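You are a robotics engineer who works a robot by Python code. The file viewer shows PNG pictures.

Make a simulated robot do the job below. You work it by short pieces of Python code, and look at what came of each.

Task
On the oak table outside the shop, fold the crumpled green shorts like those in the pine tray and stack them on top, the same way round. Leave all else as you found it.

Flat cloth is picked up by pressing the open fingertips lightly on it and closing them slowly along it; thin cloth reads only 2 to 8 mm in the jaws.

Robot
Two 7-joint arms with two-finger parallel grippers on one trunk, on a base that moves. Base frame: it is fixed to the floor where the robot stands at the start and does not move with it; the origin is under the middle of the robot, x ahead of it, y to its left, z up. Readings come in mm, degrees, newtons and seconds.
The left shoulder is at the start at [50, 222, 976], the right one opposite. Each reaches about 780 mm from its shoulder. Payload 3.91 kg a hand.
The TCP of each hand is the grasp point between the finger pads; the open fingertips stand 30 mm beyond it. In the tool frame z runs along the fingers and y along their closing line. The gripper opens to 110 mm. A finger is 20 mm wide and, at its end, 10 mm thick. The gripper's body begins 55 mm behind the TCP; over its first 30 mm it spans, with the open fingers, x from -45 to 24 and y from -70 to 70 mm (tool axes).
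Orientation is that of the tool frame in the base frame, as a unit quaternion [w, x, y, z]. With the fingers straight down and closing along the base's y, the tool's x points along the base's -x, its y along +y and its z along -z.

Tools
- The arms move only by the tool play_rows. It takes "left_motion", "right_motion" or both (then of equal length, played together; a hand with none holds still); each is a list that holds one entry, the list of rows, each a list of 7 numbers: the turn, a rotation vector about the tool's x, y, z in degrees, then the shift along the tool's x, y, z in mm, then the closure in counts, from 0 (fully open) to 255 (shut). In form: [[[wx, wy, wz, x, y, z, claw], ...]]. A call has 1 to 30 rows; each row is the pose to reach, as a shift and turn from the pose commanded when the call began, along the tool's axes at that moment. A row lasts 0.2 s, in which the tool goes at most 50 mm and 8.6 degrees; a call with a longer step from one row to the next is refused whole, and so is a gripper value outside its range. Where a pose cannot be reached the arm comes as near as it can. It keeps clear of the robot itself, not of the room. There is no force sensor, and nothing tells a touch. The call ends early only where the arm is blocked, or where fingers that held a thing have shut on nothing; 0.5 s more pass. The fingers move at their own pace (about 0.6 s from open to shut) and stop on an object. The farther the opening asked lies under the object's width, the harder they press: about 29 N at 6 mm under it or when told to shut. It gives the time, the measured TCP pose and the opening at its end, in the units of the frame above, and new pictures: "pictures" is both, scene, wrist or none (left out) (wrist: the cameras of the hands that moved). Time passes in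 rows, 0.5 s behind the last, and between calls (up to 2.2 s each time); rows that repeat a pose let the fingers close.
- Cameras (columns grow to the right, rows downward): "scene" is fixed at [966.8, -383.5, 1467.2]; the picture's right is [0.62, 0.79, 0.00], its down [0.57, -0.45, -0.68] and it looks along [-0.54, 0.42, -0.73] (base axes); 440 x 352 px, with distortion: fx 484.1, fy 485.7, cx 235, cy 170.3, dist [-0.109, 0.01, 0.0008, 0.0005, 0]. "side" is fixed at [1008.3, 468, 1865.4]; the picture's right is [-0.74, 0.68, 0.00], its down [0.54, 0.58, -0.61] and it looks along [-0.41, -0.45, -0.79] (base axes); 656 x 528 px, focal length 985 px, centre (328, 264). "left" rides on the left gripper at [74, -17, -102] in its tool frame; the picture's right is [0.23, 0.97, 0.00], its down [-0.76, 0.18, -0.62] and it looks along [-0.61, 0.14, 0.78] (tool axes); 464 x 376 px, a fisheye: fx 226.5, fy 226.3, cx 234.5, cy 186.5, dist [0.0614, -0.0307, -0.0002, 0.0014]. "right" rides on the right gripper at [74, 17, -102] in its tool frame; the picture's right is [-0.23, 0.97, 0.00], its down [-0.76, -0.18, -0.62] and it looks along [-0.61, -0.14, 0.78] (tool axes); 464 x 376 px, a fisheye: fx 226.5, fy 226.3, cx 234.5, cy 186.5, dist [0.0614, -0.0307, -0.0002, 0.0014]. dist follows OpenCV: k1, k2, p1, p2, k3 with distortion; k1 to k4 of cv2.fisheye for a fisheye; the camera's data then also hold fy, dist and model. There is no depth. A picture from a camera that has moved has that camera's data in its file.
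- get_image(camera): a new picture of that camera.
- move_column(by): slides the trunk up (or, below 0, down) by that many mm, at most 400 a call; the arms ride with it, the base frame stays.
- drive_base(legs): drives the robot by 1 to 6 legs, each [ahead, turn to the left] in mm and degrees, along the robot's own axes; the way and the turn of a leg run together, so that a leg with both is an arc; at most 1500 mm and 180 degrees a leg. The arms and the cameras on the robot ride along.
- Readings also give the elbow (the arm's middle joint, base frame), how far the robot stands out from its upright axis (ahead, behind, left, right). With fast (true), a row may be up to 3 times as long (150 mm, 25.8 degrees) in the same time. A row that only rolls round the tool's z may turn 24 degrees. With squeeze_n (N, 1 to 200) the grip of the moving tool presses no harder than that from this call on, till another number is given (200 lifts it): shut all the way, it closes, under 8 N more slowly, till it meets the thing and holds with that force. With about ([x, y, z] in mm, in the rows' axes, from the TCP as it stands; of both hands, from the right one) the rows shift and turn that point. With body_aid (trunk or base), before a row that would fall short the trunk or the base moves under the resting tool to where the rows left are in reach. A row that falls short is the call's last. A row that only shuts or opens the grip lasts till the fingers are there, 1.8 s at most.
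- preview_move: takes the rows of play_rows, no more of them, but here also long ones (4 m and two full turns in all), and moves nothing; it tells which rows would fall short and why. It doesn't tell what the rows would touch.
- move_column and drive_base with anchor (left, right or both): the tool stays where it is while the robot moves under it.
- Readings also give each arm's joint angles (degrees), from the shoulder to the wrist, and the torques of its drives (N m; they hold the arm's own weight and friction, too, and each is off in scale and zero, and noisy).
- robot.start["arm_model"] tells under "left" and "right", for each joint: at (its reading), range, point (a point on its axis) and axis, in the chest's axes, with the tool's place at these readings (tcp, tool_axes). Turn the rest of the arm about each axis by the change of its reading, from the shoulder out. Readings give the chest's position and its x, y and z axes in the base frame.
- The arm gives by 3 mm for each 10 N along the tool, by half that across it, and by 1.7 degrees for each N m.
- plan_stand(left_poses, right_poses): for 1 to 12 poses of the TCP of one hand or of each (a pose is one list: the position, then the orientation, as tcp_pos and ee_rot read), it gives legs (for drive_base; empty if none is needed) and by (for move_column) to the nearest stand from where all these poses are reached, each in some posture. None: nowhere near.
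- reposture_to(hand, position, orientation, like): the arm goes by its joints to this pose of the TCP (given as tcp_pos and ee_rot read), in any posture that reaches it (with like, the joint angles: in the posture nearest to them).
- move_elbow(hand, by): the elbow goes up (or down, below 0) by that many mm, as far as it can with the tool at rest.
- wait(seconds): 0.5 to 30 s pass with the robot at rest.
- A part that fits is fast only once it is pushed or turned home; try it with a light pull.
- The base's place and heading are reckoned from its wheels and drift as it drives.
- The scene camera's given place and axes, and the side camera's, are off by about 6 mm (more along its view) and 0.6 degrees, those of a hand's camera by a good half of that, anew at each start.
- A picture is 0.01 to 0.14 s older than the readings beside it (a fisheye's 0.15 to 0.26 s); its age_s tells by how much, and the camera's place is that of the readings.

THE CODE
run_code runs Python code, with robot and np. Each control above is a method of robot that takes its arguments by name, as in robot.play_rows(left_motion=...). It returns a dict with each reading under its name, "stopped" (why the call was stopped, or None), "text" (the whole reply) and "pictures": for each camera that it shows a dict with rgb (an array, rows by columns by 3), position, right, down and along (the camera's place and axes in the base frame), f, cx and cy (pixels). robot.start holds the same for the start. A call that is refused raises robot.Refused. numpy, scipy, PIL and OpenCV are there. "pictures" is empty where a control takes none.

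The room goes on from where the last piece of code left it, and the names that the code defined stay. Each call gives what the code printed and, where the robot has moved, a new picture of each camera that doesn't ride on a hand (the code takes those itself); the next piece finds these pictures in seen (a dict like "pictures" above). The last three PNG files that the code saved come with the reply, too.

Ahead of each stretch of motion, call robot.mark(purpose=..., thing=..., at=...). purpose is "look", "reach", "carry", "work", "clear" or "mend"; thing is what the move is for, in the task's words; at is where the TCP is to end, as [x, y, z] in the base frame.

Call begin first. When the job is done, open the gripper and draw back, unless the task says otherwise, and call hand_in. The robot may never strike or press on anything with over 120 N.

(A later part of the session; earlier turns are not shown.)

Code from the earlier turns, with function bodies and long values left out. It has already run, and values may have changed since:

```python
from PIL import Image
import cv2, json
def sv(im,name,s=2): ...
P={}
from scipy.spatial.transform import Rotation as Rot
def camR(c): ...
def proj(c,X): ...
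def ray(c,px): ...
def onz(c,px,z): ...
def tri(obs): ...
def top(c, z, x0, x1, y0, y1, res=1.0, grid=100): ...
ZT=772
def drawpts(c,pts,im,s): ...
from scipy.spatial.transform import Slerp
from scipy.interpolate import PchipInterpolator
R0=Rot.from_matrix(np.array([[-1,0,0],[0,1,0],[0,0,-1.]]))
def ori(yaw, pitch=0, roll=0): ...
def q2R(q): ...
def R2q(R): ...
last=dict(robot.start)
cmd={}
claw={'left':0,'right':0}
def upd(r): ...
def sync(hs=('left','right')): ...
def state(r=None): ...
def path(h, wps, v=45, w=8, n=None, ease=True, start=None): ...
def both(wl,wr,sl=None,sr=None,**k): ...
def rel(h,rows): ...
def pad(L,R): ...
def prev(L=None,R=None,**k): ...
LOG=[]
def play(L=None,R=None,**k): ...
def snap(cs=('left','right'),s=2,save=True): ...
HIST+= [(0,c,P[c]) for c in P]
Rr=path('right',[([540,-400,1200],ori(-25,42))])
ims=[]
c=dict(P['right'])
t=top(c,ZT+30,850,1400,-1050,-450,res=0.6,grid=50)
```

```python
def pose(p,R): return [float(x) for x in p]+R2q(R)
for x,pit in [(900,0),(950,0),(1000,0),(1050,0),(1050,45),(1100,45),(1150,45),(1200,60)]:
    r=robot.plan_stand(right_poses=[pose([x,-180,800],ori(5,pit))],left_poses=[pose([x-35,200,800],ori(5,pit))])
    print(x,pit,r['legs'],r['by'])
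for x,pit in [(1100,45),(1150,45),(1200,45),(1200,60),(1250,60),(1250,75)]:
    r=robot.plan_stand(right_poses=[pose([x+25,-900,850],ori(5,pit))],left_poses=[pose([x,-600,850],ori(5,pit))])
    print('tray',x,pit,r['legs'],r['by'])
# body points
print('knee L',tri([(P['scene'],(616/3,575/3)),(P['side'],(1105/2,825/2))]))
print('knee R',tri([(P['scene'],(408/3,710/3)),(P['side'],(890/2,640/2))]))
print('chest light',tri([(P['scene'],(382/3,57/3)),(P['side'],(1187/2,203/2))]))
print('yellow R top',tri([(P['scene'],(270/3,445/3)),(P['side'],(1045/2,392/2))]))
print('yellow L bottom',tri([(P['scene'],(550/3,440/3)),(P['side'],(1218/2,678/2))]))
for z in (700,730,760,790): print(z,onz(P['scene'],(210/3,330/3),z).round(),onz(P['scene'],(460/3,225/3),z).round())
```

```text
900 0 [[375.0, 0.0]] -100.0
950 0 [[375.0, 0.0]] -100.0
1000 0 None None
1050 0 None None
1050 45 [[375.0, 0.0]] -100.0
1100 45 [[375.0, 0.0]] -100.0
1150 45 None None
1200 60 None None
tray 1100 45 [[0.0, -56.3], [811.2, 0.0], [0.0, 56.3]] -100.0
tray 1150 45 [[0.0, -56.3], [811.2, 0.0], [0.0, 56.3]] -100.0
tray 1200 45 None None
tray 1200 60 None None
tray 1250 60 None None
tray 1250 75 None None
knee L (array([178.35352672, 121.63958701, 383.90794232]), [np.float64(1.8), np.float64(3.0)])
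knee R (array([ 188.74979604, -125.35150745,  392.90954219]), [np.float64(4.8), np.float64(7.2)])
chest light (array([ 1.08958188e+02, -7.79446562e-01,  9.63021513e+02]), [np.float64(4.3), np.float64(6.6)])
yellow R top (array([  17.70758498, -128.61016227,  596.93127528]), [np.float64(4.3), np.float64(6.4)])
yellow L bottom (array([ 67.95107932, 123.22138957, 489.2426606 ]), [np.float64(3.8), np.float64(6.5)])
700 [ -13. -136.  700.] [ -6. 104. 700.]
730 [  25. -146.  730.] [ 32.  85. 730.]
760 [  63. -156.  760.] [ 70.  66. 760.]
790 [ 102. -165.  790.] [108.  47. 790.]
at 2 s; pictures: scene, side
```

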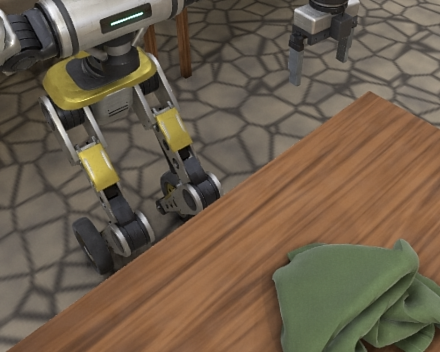

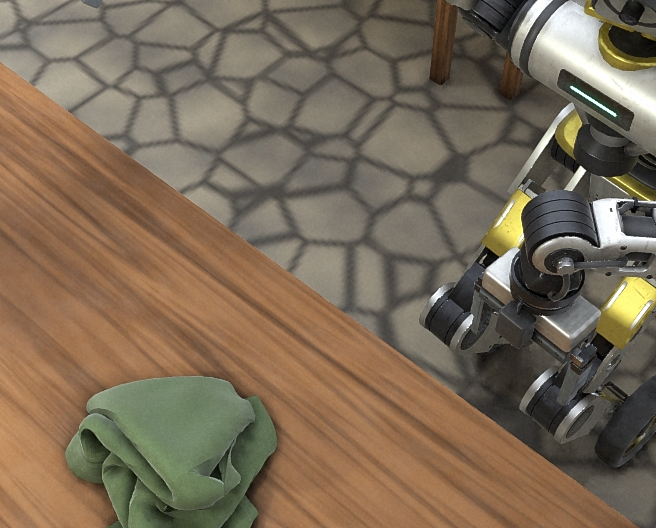

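```python
robot.mark(purpose='reach',thing='crumpled green shorts',at=[795,255,989])
r=robot.drive_base(legs=[[342,6.0]]); upd(r); sync(); print(r['text'])
def avg(cn,n=5):
    ps=[robot.get_image(camera=cn)['pictures'][cn] for i in range(n)]
    c=dict(ps[-1]); c['rgb']=np.mean([p['rgb'].astype(float) for p in ps],0).round().astype(np.uint8); P[cn]=c; HIST.append((last['time_s'],cn,c)); return c
for c in ['scene','side','left','right']:
    avg(c); print(c,P[c]['position'])
sv(P['left']['rgb'][::-1,::-1],'left.png',2); sv(P['right']['rgb'][::-1,::-1],'right.png',2.5)
```

```text
time_s: 4.7
left_tcp_pos: [797.5, 252.6, 988.9]
left_ee_rot: [0.0, -0.048, 0.999, 0.0]
left_grip_width: 110.0
left_joint angles: [129.4, 33.7, -112.2, 80.7, 121.3, -96.8, 42.4]
left_joint torques: [12.16, -0.65, 5.47, -3.14, -0.07, -0.06, -0.02]
left_elbow: [560.0, 410.0, 1134.0]
right_tcp_pos: [940.5, -348.0, 1199.8]
right_ee_rot: [0.339, 0.133, 0.93, -0.051]
right_grip_width: 110.0
right_joint angles: [143.0, 33.8, -119.0, 41.4, -80.5, 87.4, -158.5]
right_joint torques: [11.13, -5.23, 2.97, -1.73, -0.25, -0.63, 0.06]
right_elbow: [590.0, -336.0, 1176.0]
trunk travel left (down, up): [-219.0, 264.0]
robot x, y, heading: [344.4, 16.0, 5.8]
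stands out: [610.0, 290.0, 440.0, 490.0]
chest position: [342.9, 15.3, 976.7]
chest axes: [[0.9953, 0.0968, -0.0002], [-0.0968, 0.9953, 0.0], [0.0002, 0.0, 1.0]]
scene [ 966.8 -383.5 1467.2]
side [1008.3  468.  1865.4]
left [ 724.5  228.6 1090.2]
right [ 828.3 -296.1 1229.3]
at 5 s; pictures: scene, side, left.png, right.png
```

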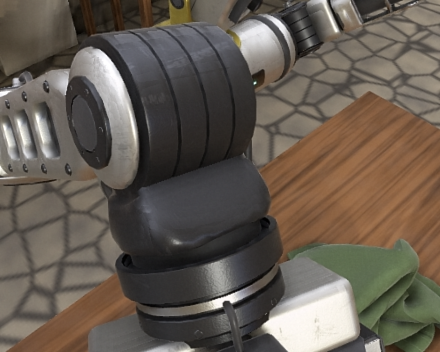

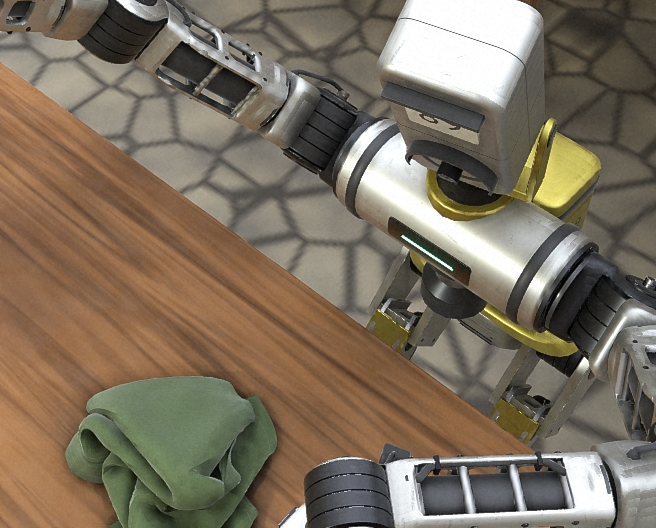

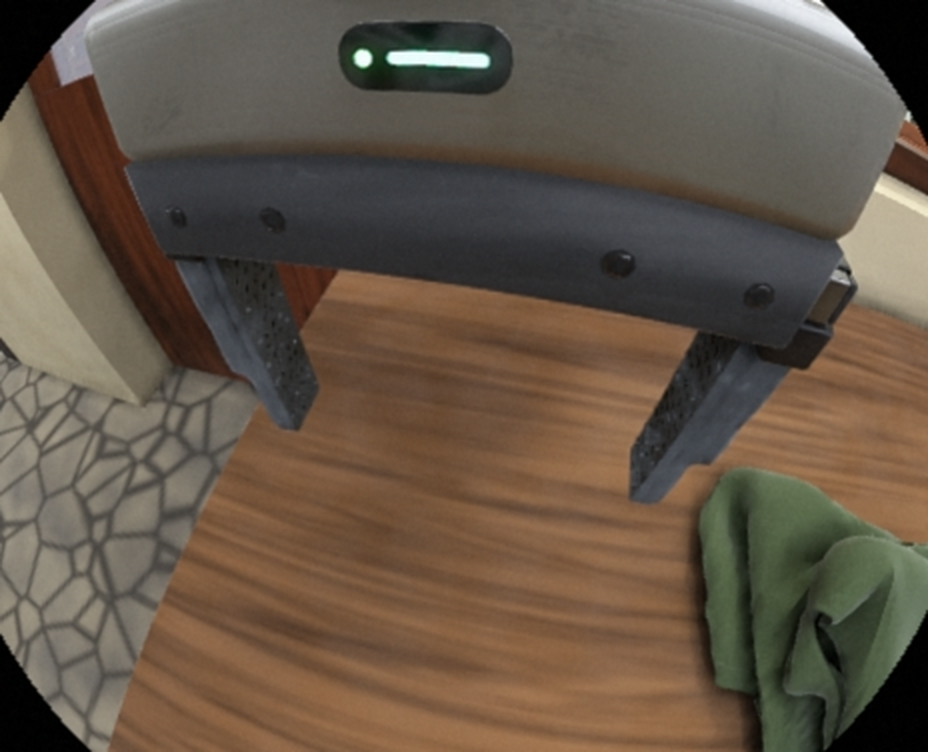

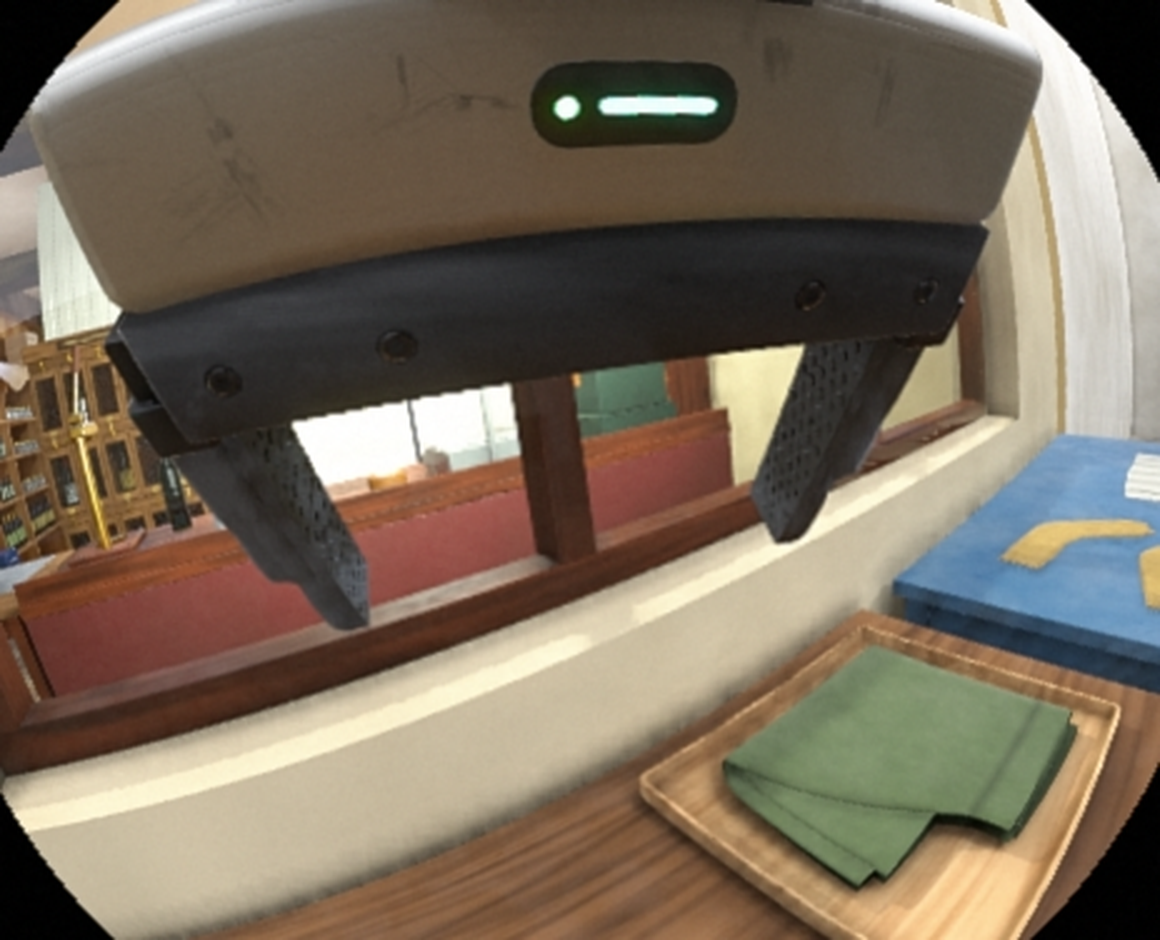

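```python
P['tray1']=P['right']
c=P['tray1']
sv(c['rgb'][::-1,::-1][240:376,250:464],'a.png',6)
t=top(c,ZT+30,850,1400,-1050,-450,res=0.6,grid=50)
Image.fromarray(t).save('top.png')
def fl(c,x,y,s,ox=0,oy=0):
    # pixel in a flipped, cropped, scaled picture -> raw pixel
    H,W=c['rgb'].shape[:2]
    return (W-1-((x+.5)/s-.5+ox), H-1-((y+.5)/s-.5+oy))
a=P['tray0']
for lab,p0,p1 in [('far right',(693,125),(873,647)),('far left',(238,335),(723,767)),('waist right',(1095,265),(1071,711)),('waist left',(790,487),(1010,832)),('hem left',(405,545),(858,882)),('tray FL',(65,368),(642,777)),('tray NR',(1252,272),(1118,705)),('tray FR',(700,88),(865,628))]:
    print(lab,tri([(a,fl(a,*p0,8,160,215)),(c,fl(c,*p1,2.5))]))
```

```text
far right (array([1188.96426442, -839.21085861,  844.71388204]), [np.float64(2.1), np.float64(2.9)])
far left (array([1153.31493336, -562.35941519,  848.97740761]), [np.float64(2.2), np.float64(3.4)])
waist right (array([ 932.05509542, -866.0872278 ,  840.88111947]), [np.float64(2.0), np.float64(2.7)])
waist left (array([ 913.32266165, -680.79163593,  833.92154659]), [np.float64(1.9), np.float64(2.7)])
hem left (array([ 982.17443224, -556.27974372,  835.56166638]), [np.float64(1.6), np.float64(2.4)])
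tray FL (array([1190.92052585, -493.39019208,  846.24692384]), [np.float64(1.1), np.float64(1.7)])
tray NR (array([ 886.49692723, -917.64236584,  831.38910813]), [np.float64(1.5), np.float64(2.0)])
tray FR (array([1225.16170779, -870.81448422,  845.4727457 ]), [np.float64(2.1), np.float64(2.8)])
at 5 s; pictures: a.png, top.png
```

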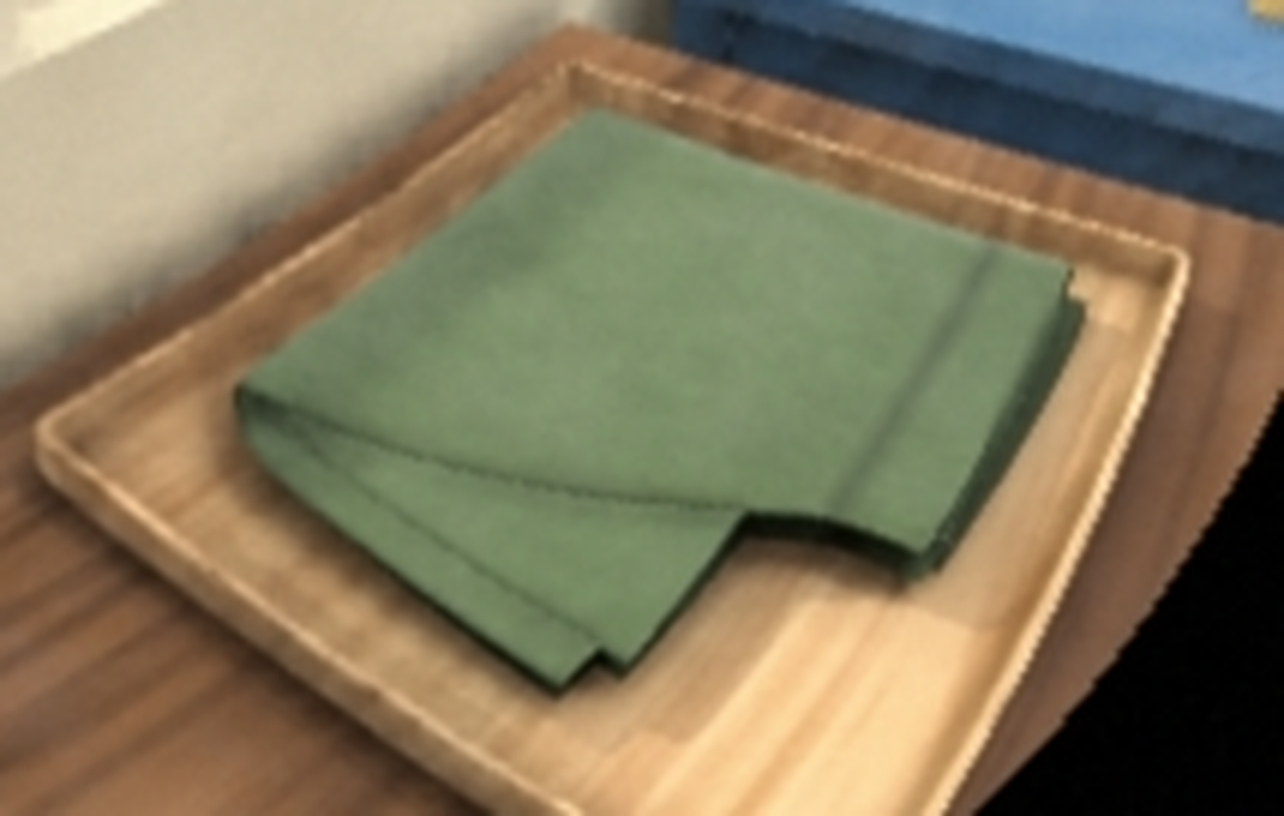

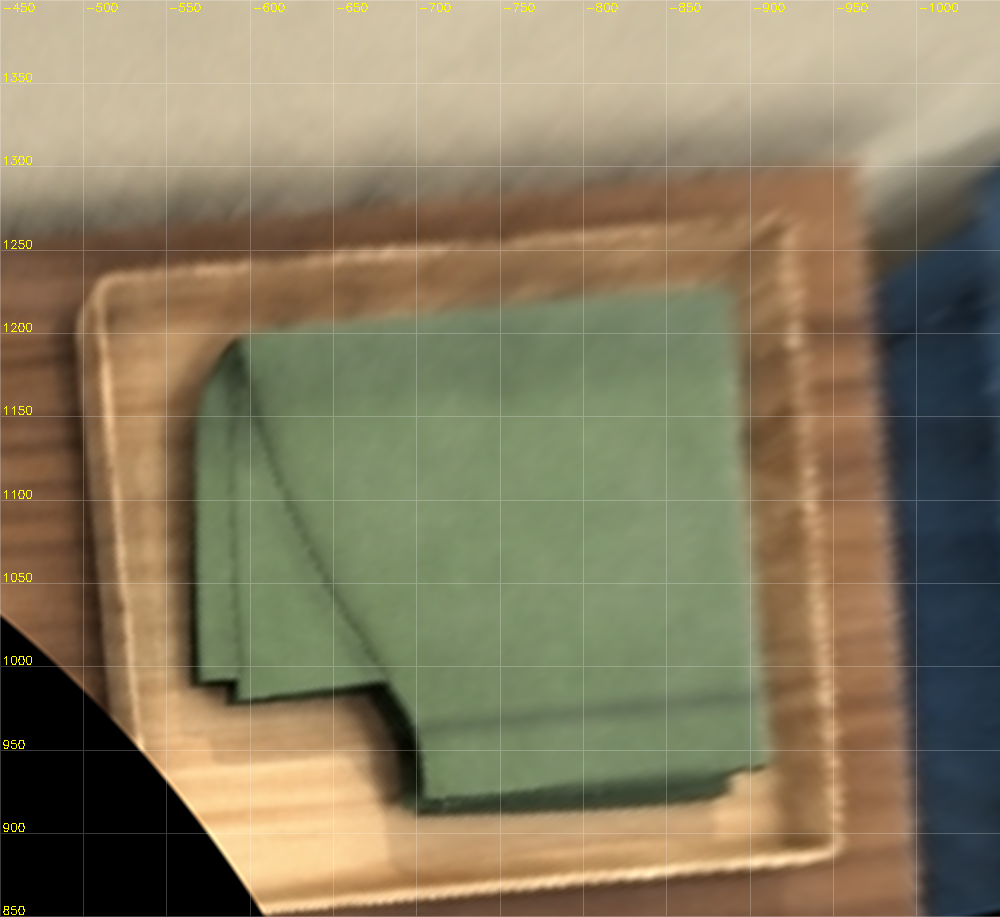

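```python
robot.mark(purpose='reach',thing='crumpled green shorts',at=[785,100,1020])
L,R=both([([785,100,1020],ori(-8,0))],[([790,-180,1020],ori(18,0))])
prev(L,R)
play(L,R)
for c in ['left','right']:
    avg(c); sv(P[c]['rgb'][::-1,::-1][130:],c+'.png',3)
Image.fromarray(np.hstack([top(P[c],ZT+25,600,1050,-250,220,res=.6,grid=50) for c in ('left','right')])).save('top.png')
```

```text
preview 8 rows: every row is in reach
["left joints allow a turn about the tool's z of: [220.0, -150.0]", "right joints allow a turn about the tool's z of: [330.0, -20.0]"]
t 6.8 stopped None base [344.9, 16.1, 5.8] chest [343.3, 15.4, 976.9]
  left [ 785.2  100.1 1020.1] err [0.2 0.1 0.1] 0.3 w 110.0 q [129.1, 13.3, -104.1, 72.8, 127.4, -97.7, 43.6] elb [597.0, 313.0, 1159.0]
  right [ 790.  -179.6 1020.8] err [0.  0.4 0.8] 0.2 w 110.0 q [139.0, 43.2, -115.0, 89.8, -56.0, 101.2, -150.3] elb [589.0, -375.0, 1144.0]
at 7 s; pictures: scene, side, left.png, right.png, top.png
```

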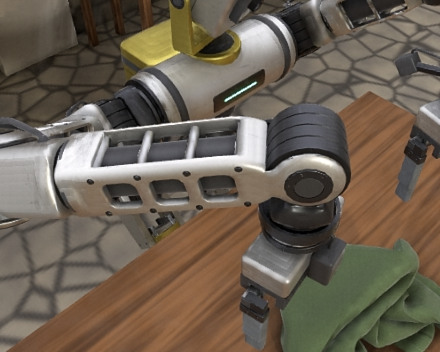

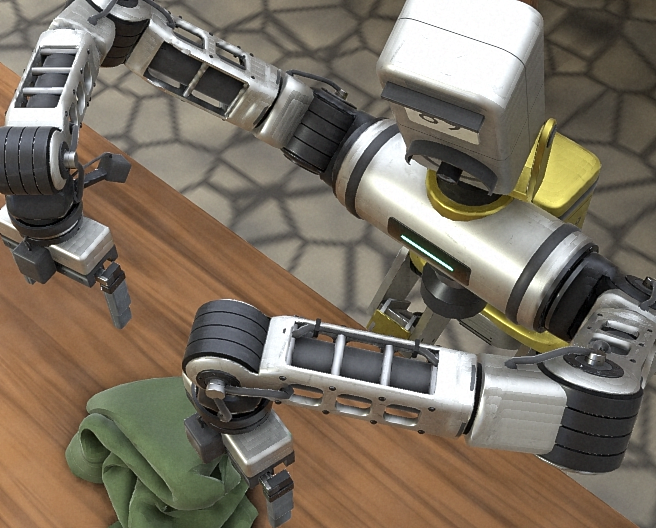

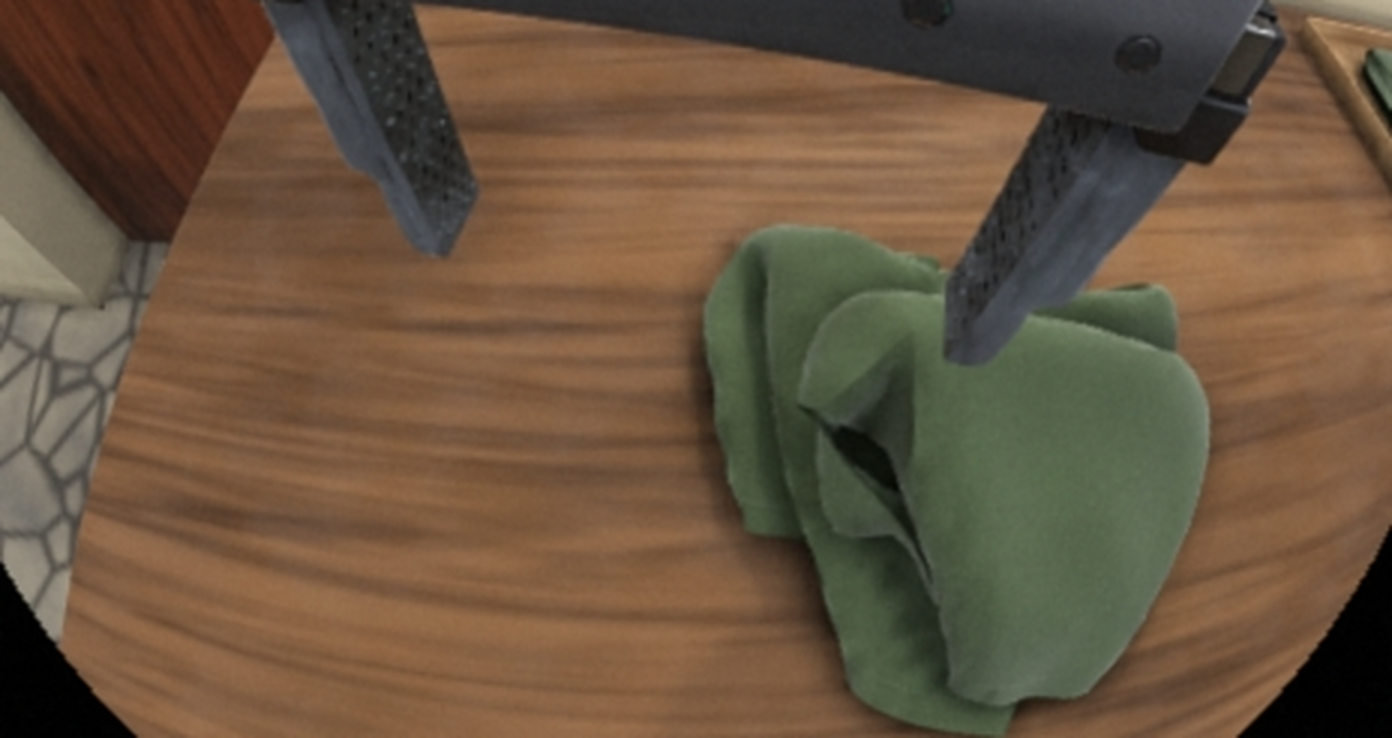

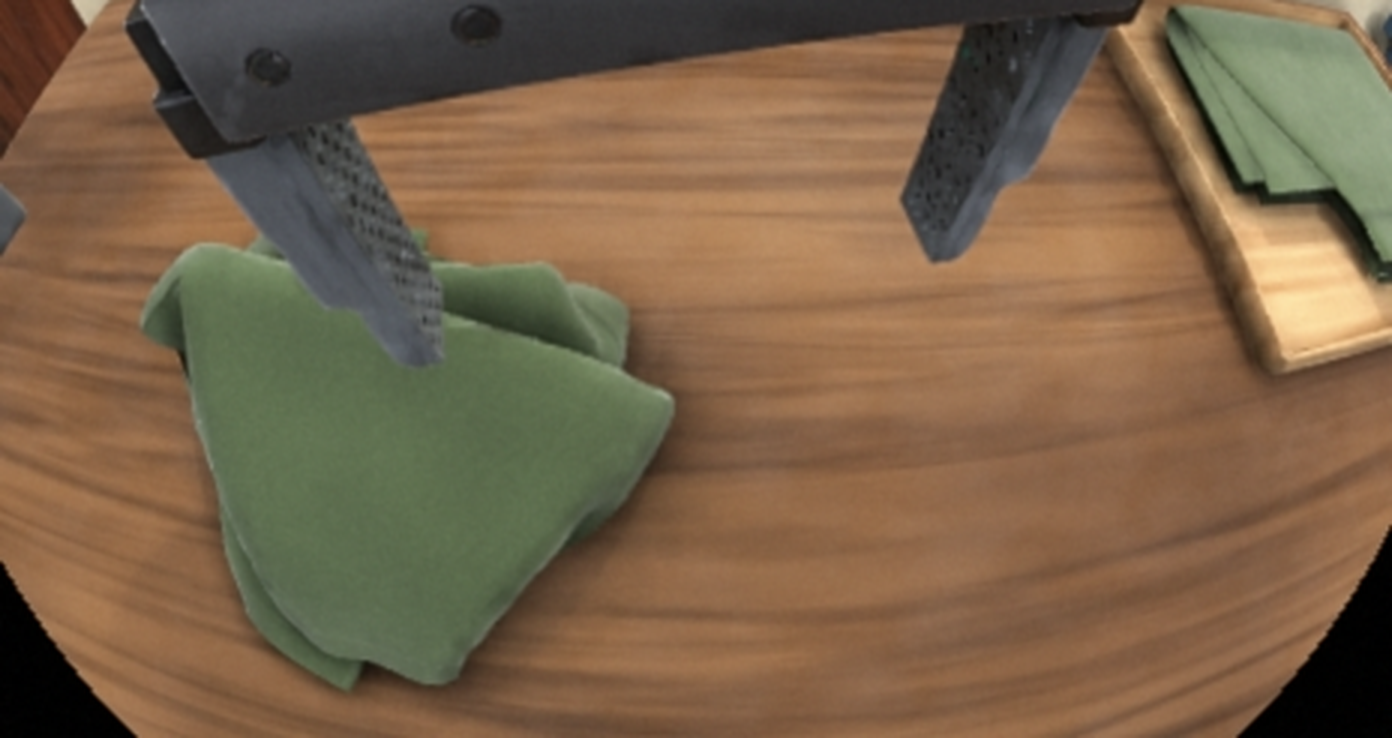

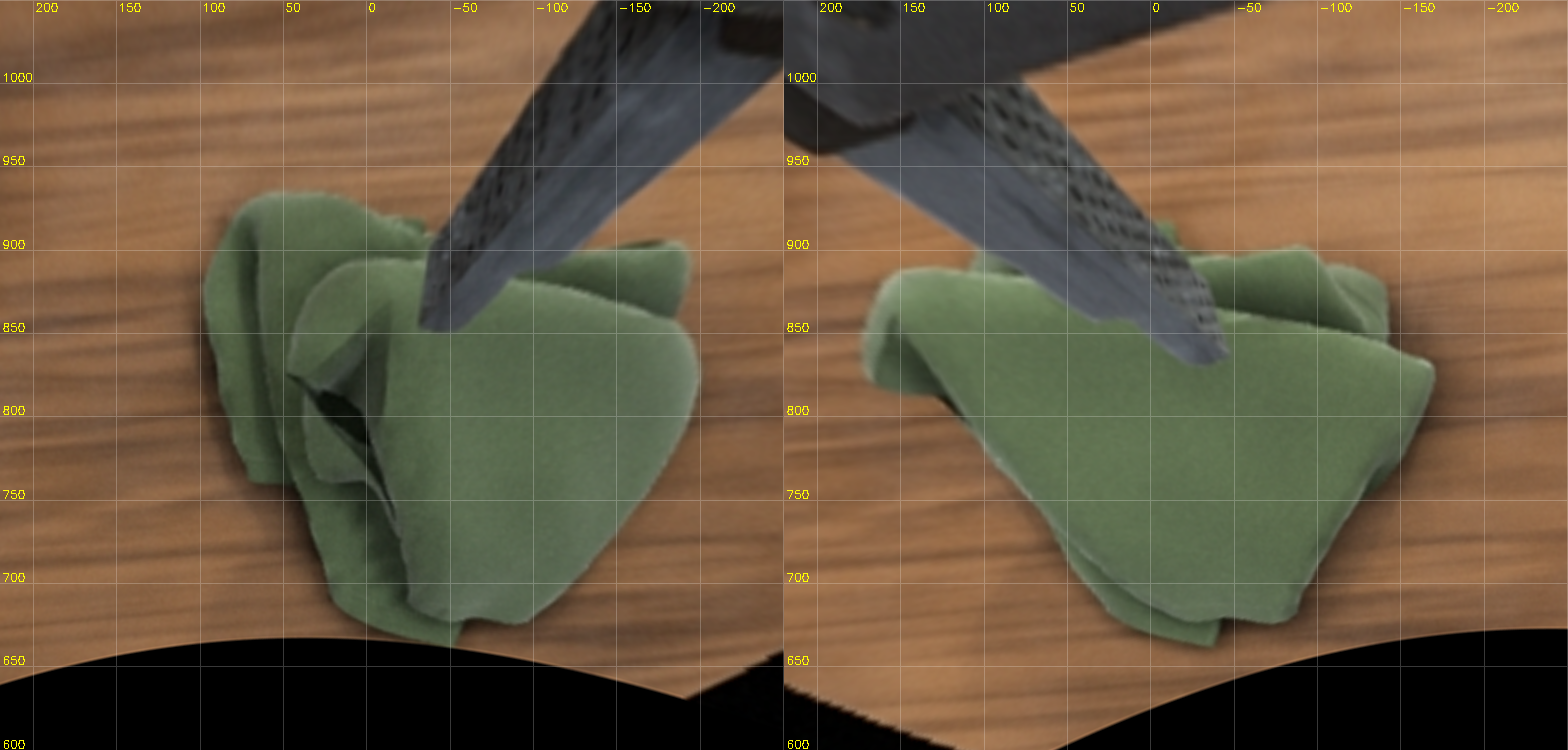

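```python
def enh(im,s,gain=2.5,sig=6):
    f=cv2.resize(im,None,fx=s,fy=s,interpolation=cv2.INTER_CUBIC).astype(np.float32)
    b=cv2.GaussianBlur(f,(0,0),sig*s/2)
    o=b*0.9+25+(f-b)*gain
    return np.clip(o,0,255).astype(np.uint8)
S0=[h[2] for h in HIST if h[1]=='side']; C0=[h[2] for h in HIST if h[1]=='scene']
Image.fromarray(enh(S0[1]['rgb'][365:528,55:290],6)).save('a.png')
c=avg('scene',8)
Image.fromarray(enh(c['rgb'][230:352,265:440],7)).save('b.png')
c=avg('left',10)
Image.fromarray(enh(c['rgb'][::-1,::-1][195:376,225:415],6)).save('c.png')
```

```text
at 7 s; pictures: a.png, b.png, c.png
```

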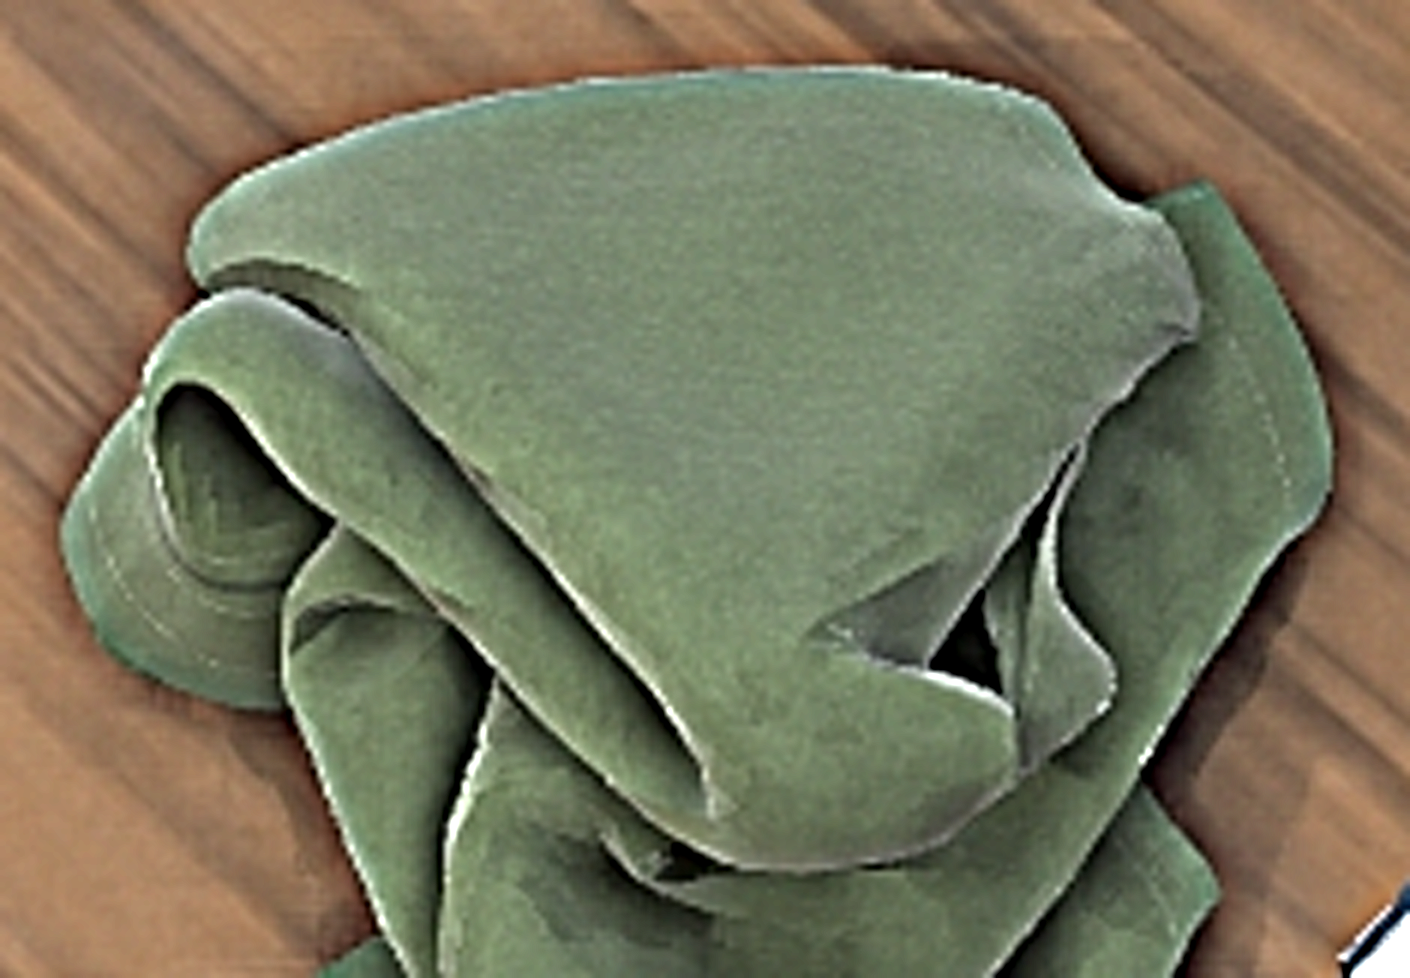

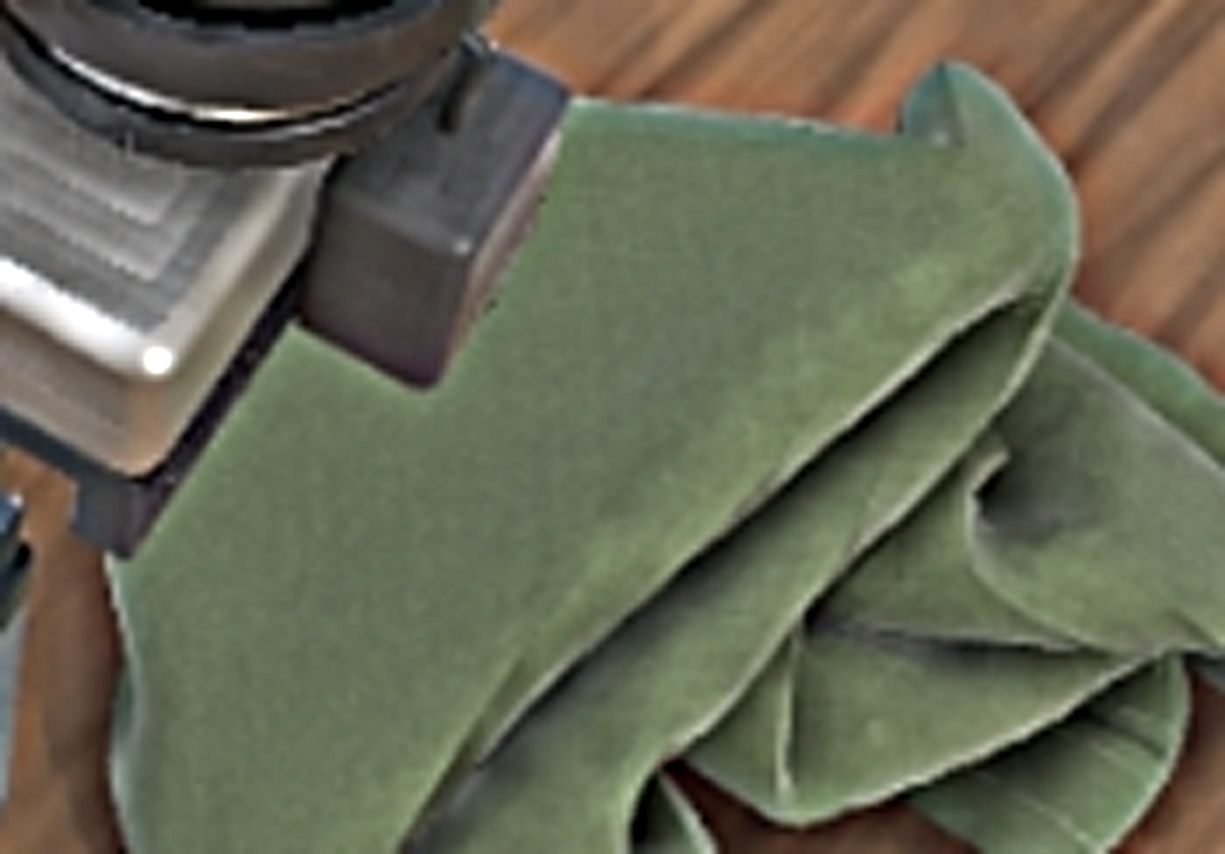

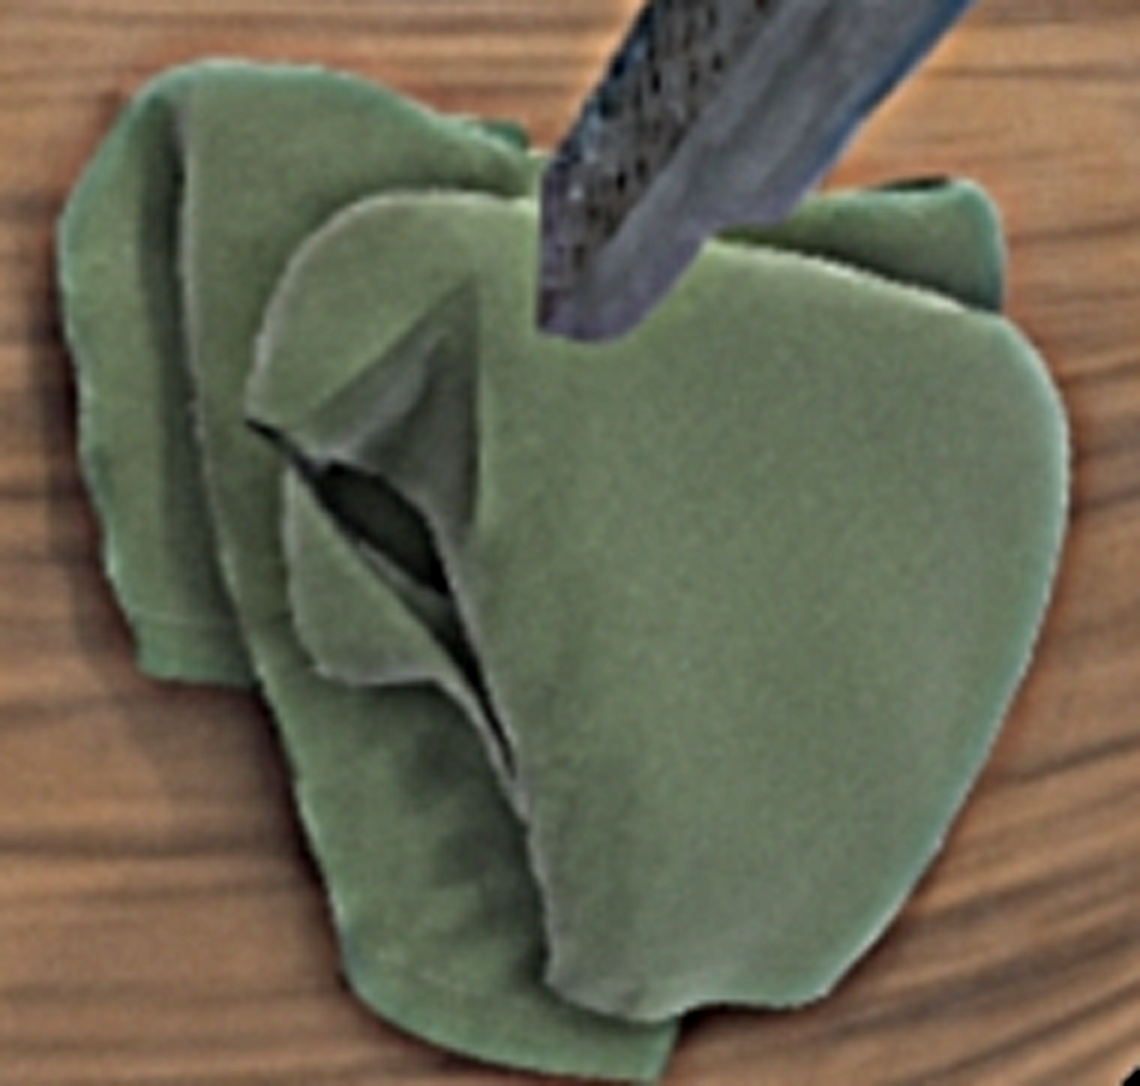

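```python
robot.mark(purpose='reach',thing='waistband of the green shorts',at=[935,-70,935])
R=path('right',[([935,-70,935],ori(8,0))])
play(R=R)
c=avg('right',8)
Image.fromarray(enh(c['rgb'][::-1,::-1][150:376,40:400],4,gain=1.8)).save('a.png')
Image.fromarray(top(c,ZT+10,780,1020,-220,140,res=.3,grid=20)).save('top.png')
```

```text
["right joints allow a turn about the tool's z of: [330.0, -20.0]"]
t 8.5 stopped None base [344.9, 16.1, 5.8] chest [343.3, 15.3, 976.6]
  left [ 785.2  100.  1020.2] err [0.2 0.  0.2] 0.3 w 110.0 q [129.2, 13.4, -104.0, 72.8, 127.4, -97.7, 43.6] elb [597.0, 313.0, 1159.0]
  right [934.9 -69.3 935. ] err [-0.1  0.7  0. ] 0.5 w 110.0 q [115.0, 11.2, -116.1, 44.0, -58.1, 94.4, -154.4] elb [689.0, -215.0, 1094.0]
at 8 s; pictures: scene, side, a.png, top.png
```

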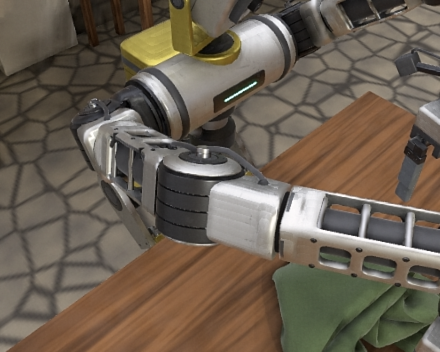

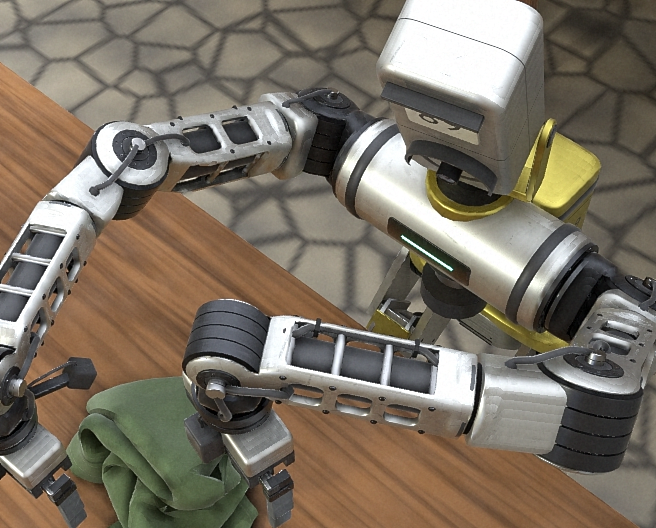

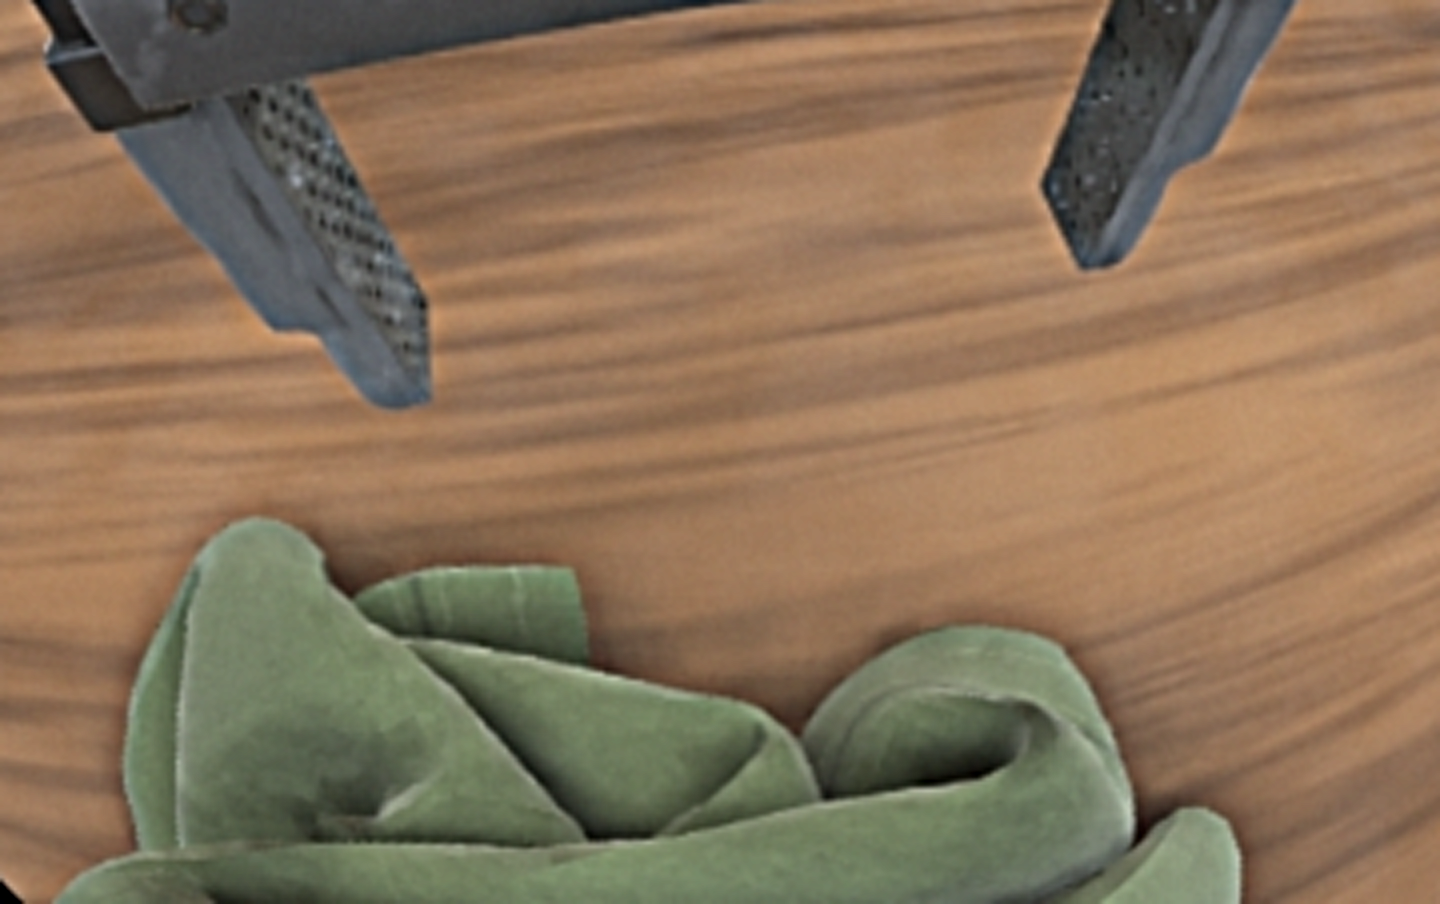

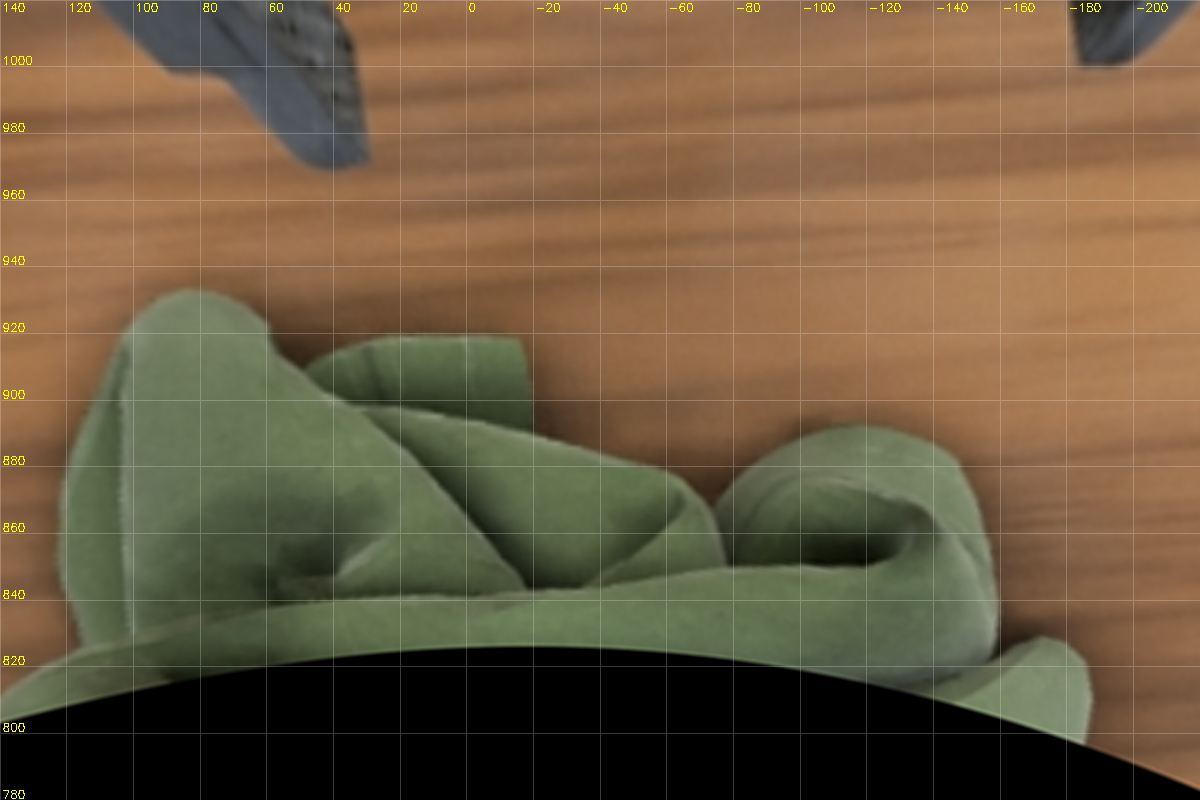

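```python
Rs=[h[2] for h in HIST if h[1]=='right']; Ls=[h[2] for h in HIST if h[1]=='left']; C0=[h[2] for h in HIST if h[1]=='scene']
r2=Rs[-1]; r1=Rs[-2]; l1=Ls[-1]; sc=C0[-1]; sd=avg('side',8)
def crop(c,X,half=30,s=8,pts=(),gain=1.8):
    u=proj(c,X)[0]; x0=int(u[0])-half; y0=int(u[1])-half
    im=cv2.copyMakeBorder(c['rgb'],200,200,200,200,cv2.BORDER_CONSTANT)
    x0=int(np.clip(x0,-200,c['rgb'].shape[1]+200-2*half)); y0=int(np.clip(y0,-200,c['rgb'].shape[0]+200-2*half))
    o=enh(im[y0+200:y0+200+2*half,x0+200:x0+200+2*half],s,gain=gain)
    st=10 if half<=60 else 20
    for k in range(2*half):
        if (x0+k)%st==0: cv2.line(o,(k*s+s//2,0),(k*s+s//2,8),(255,255,0),1); cv2.putText(o,str(x0+k),(k*s-8,20),0,.35,(255,255,0),1)
        if (y0+k)%st==0: cv2.line(o,(0,k*s+s//2),(8,k*s+s//2),(255,255,0),1); cv2.putText(o,str(y0+k),(10,k*s+8),0,.35,(255,255,0),1)
    for i,Xp in enumerate(pts):
        q=(proj(c,Xp)[0]-[x0,y0]+.5)*s
        if abs(q).max()<5000: cv2.circle(o,(int(q[0]),int(q[1])),3,[(255,0,0),(0,0,255),(255,0,255),(0,255,255),(255,255,255),(255,128,0)][i%6],-1)
    return o
X=[918,-16,785]
pts=[onz(r2,fl(r2,573,568,4,40,150),z) for z in (772,785,800,815)]
print(pts)
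Image.fromarray(np.vstack([np.hstack([crop(c,X,pts=pts) for c in (r2,r1,l1)]),np.hstack([crop(c,X,pts=pts) for c in (sc,sd,P['tray0'])])])).save('a.png')
```

```text
[array([920.5809213 , -14.35960648, 772.        ]), array([917.60228296, -16.72165306, 785.        ]), array([914.16539257, -19.44709143, 800.        ]), array([910.72850218, -22.17252979, 815.        ])]
at 8 s; pictures: a.png
```

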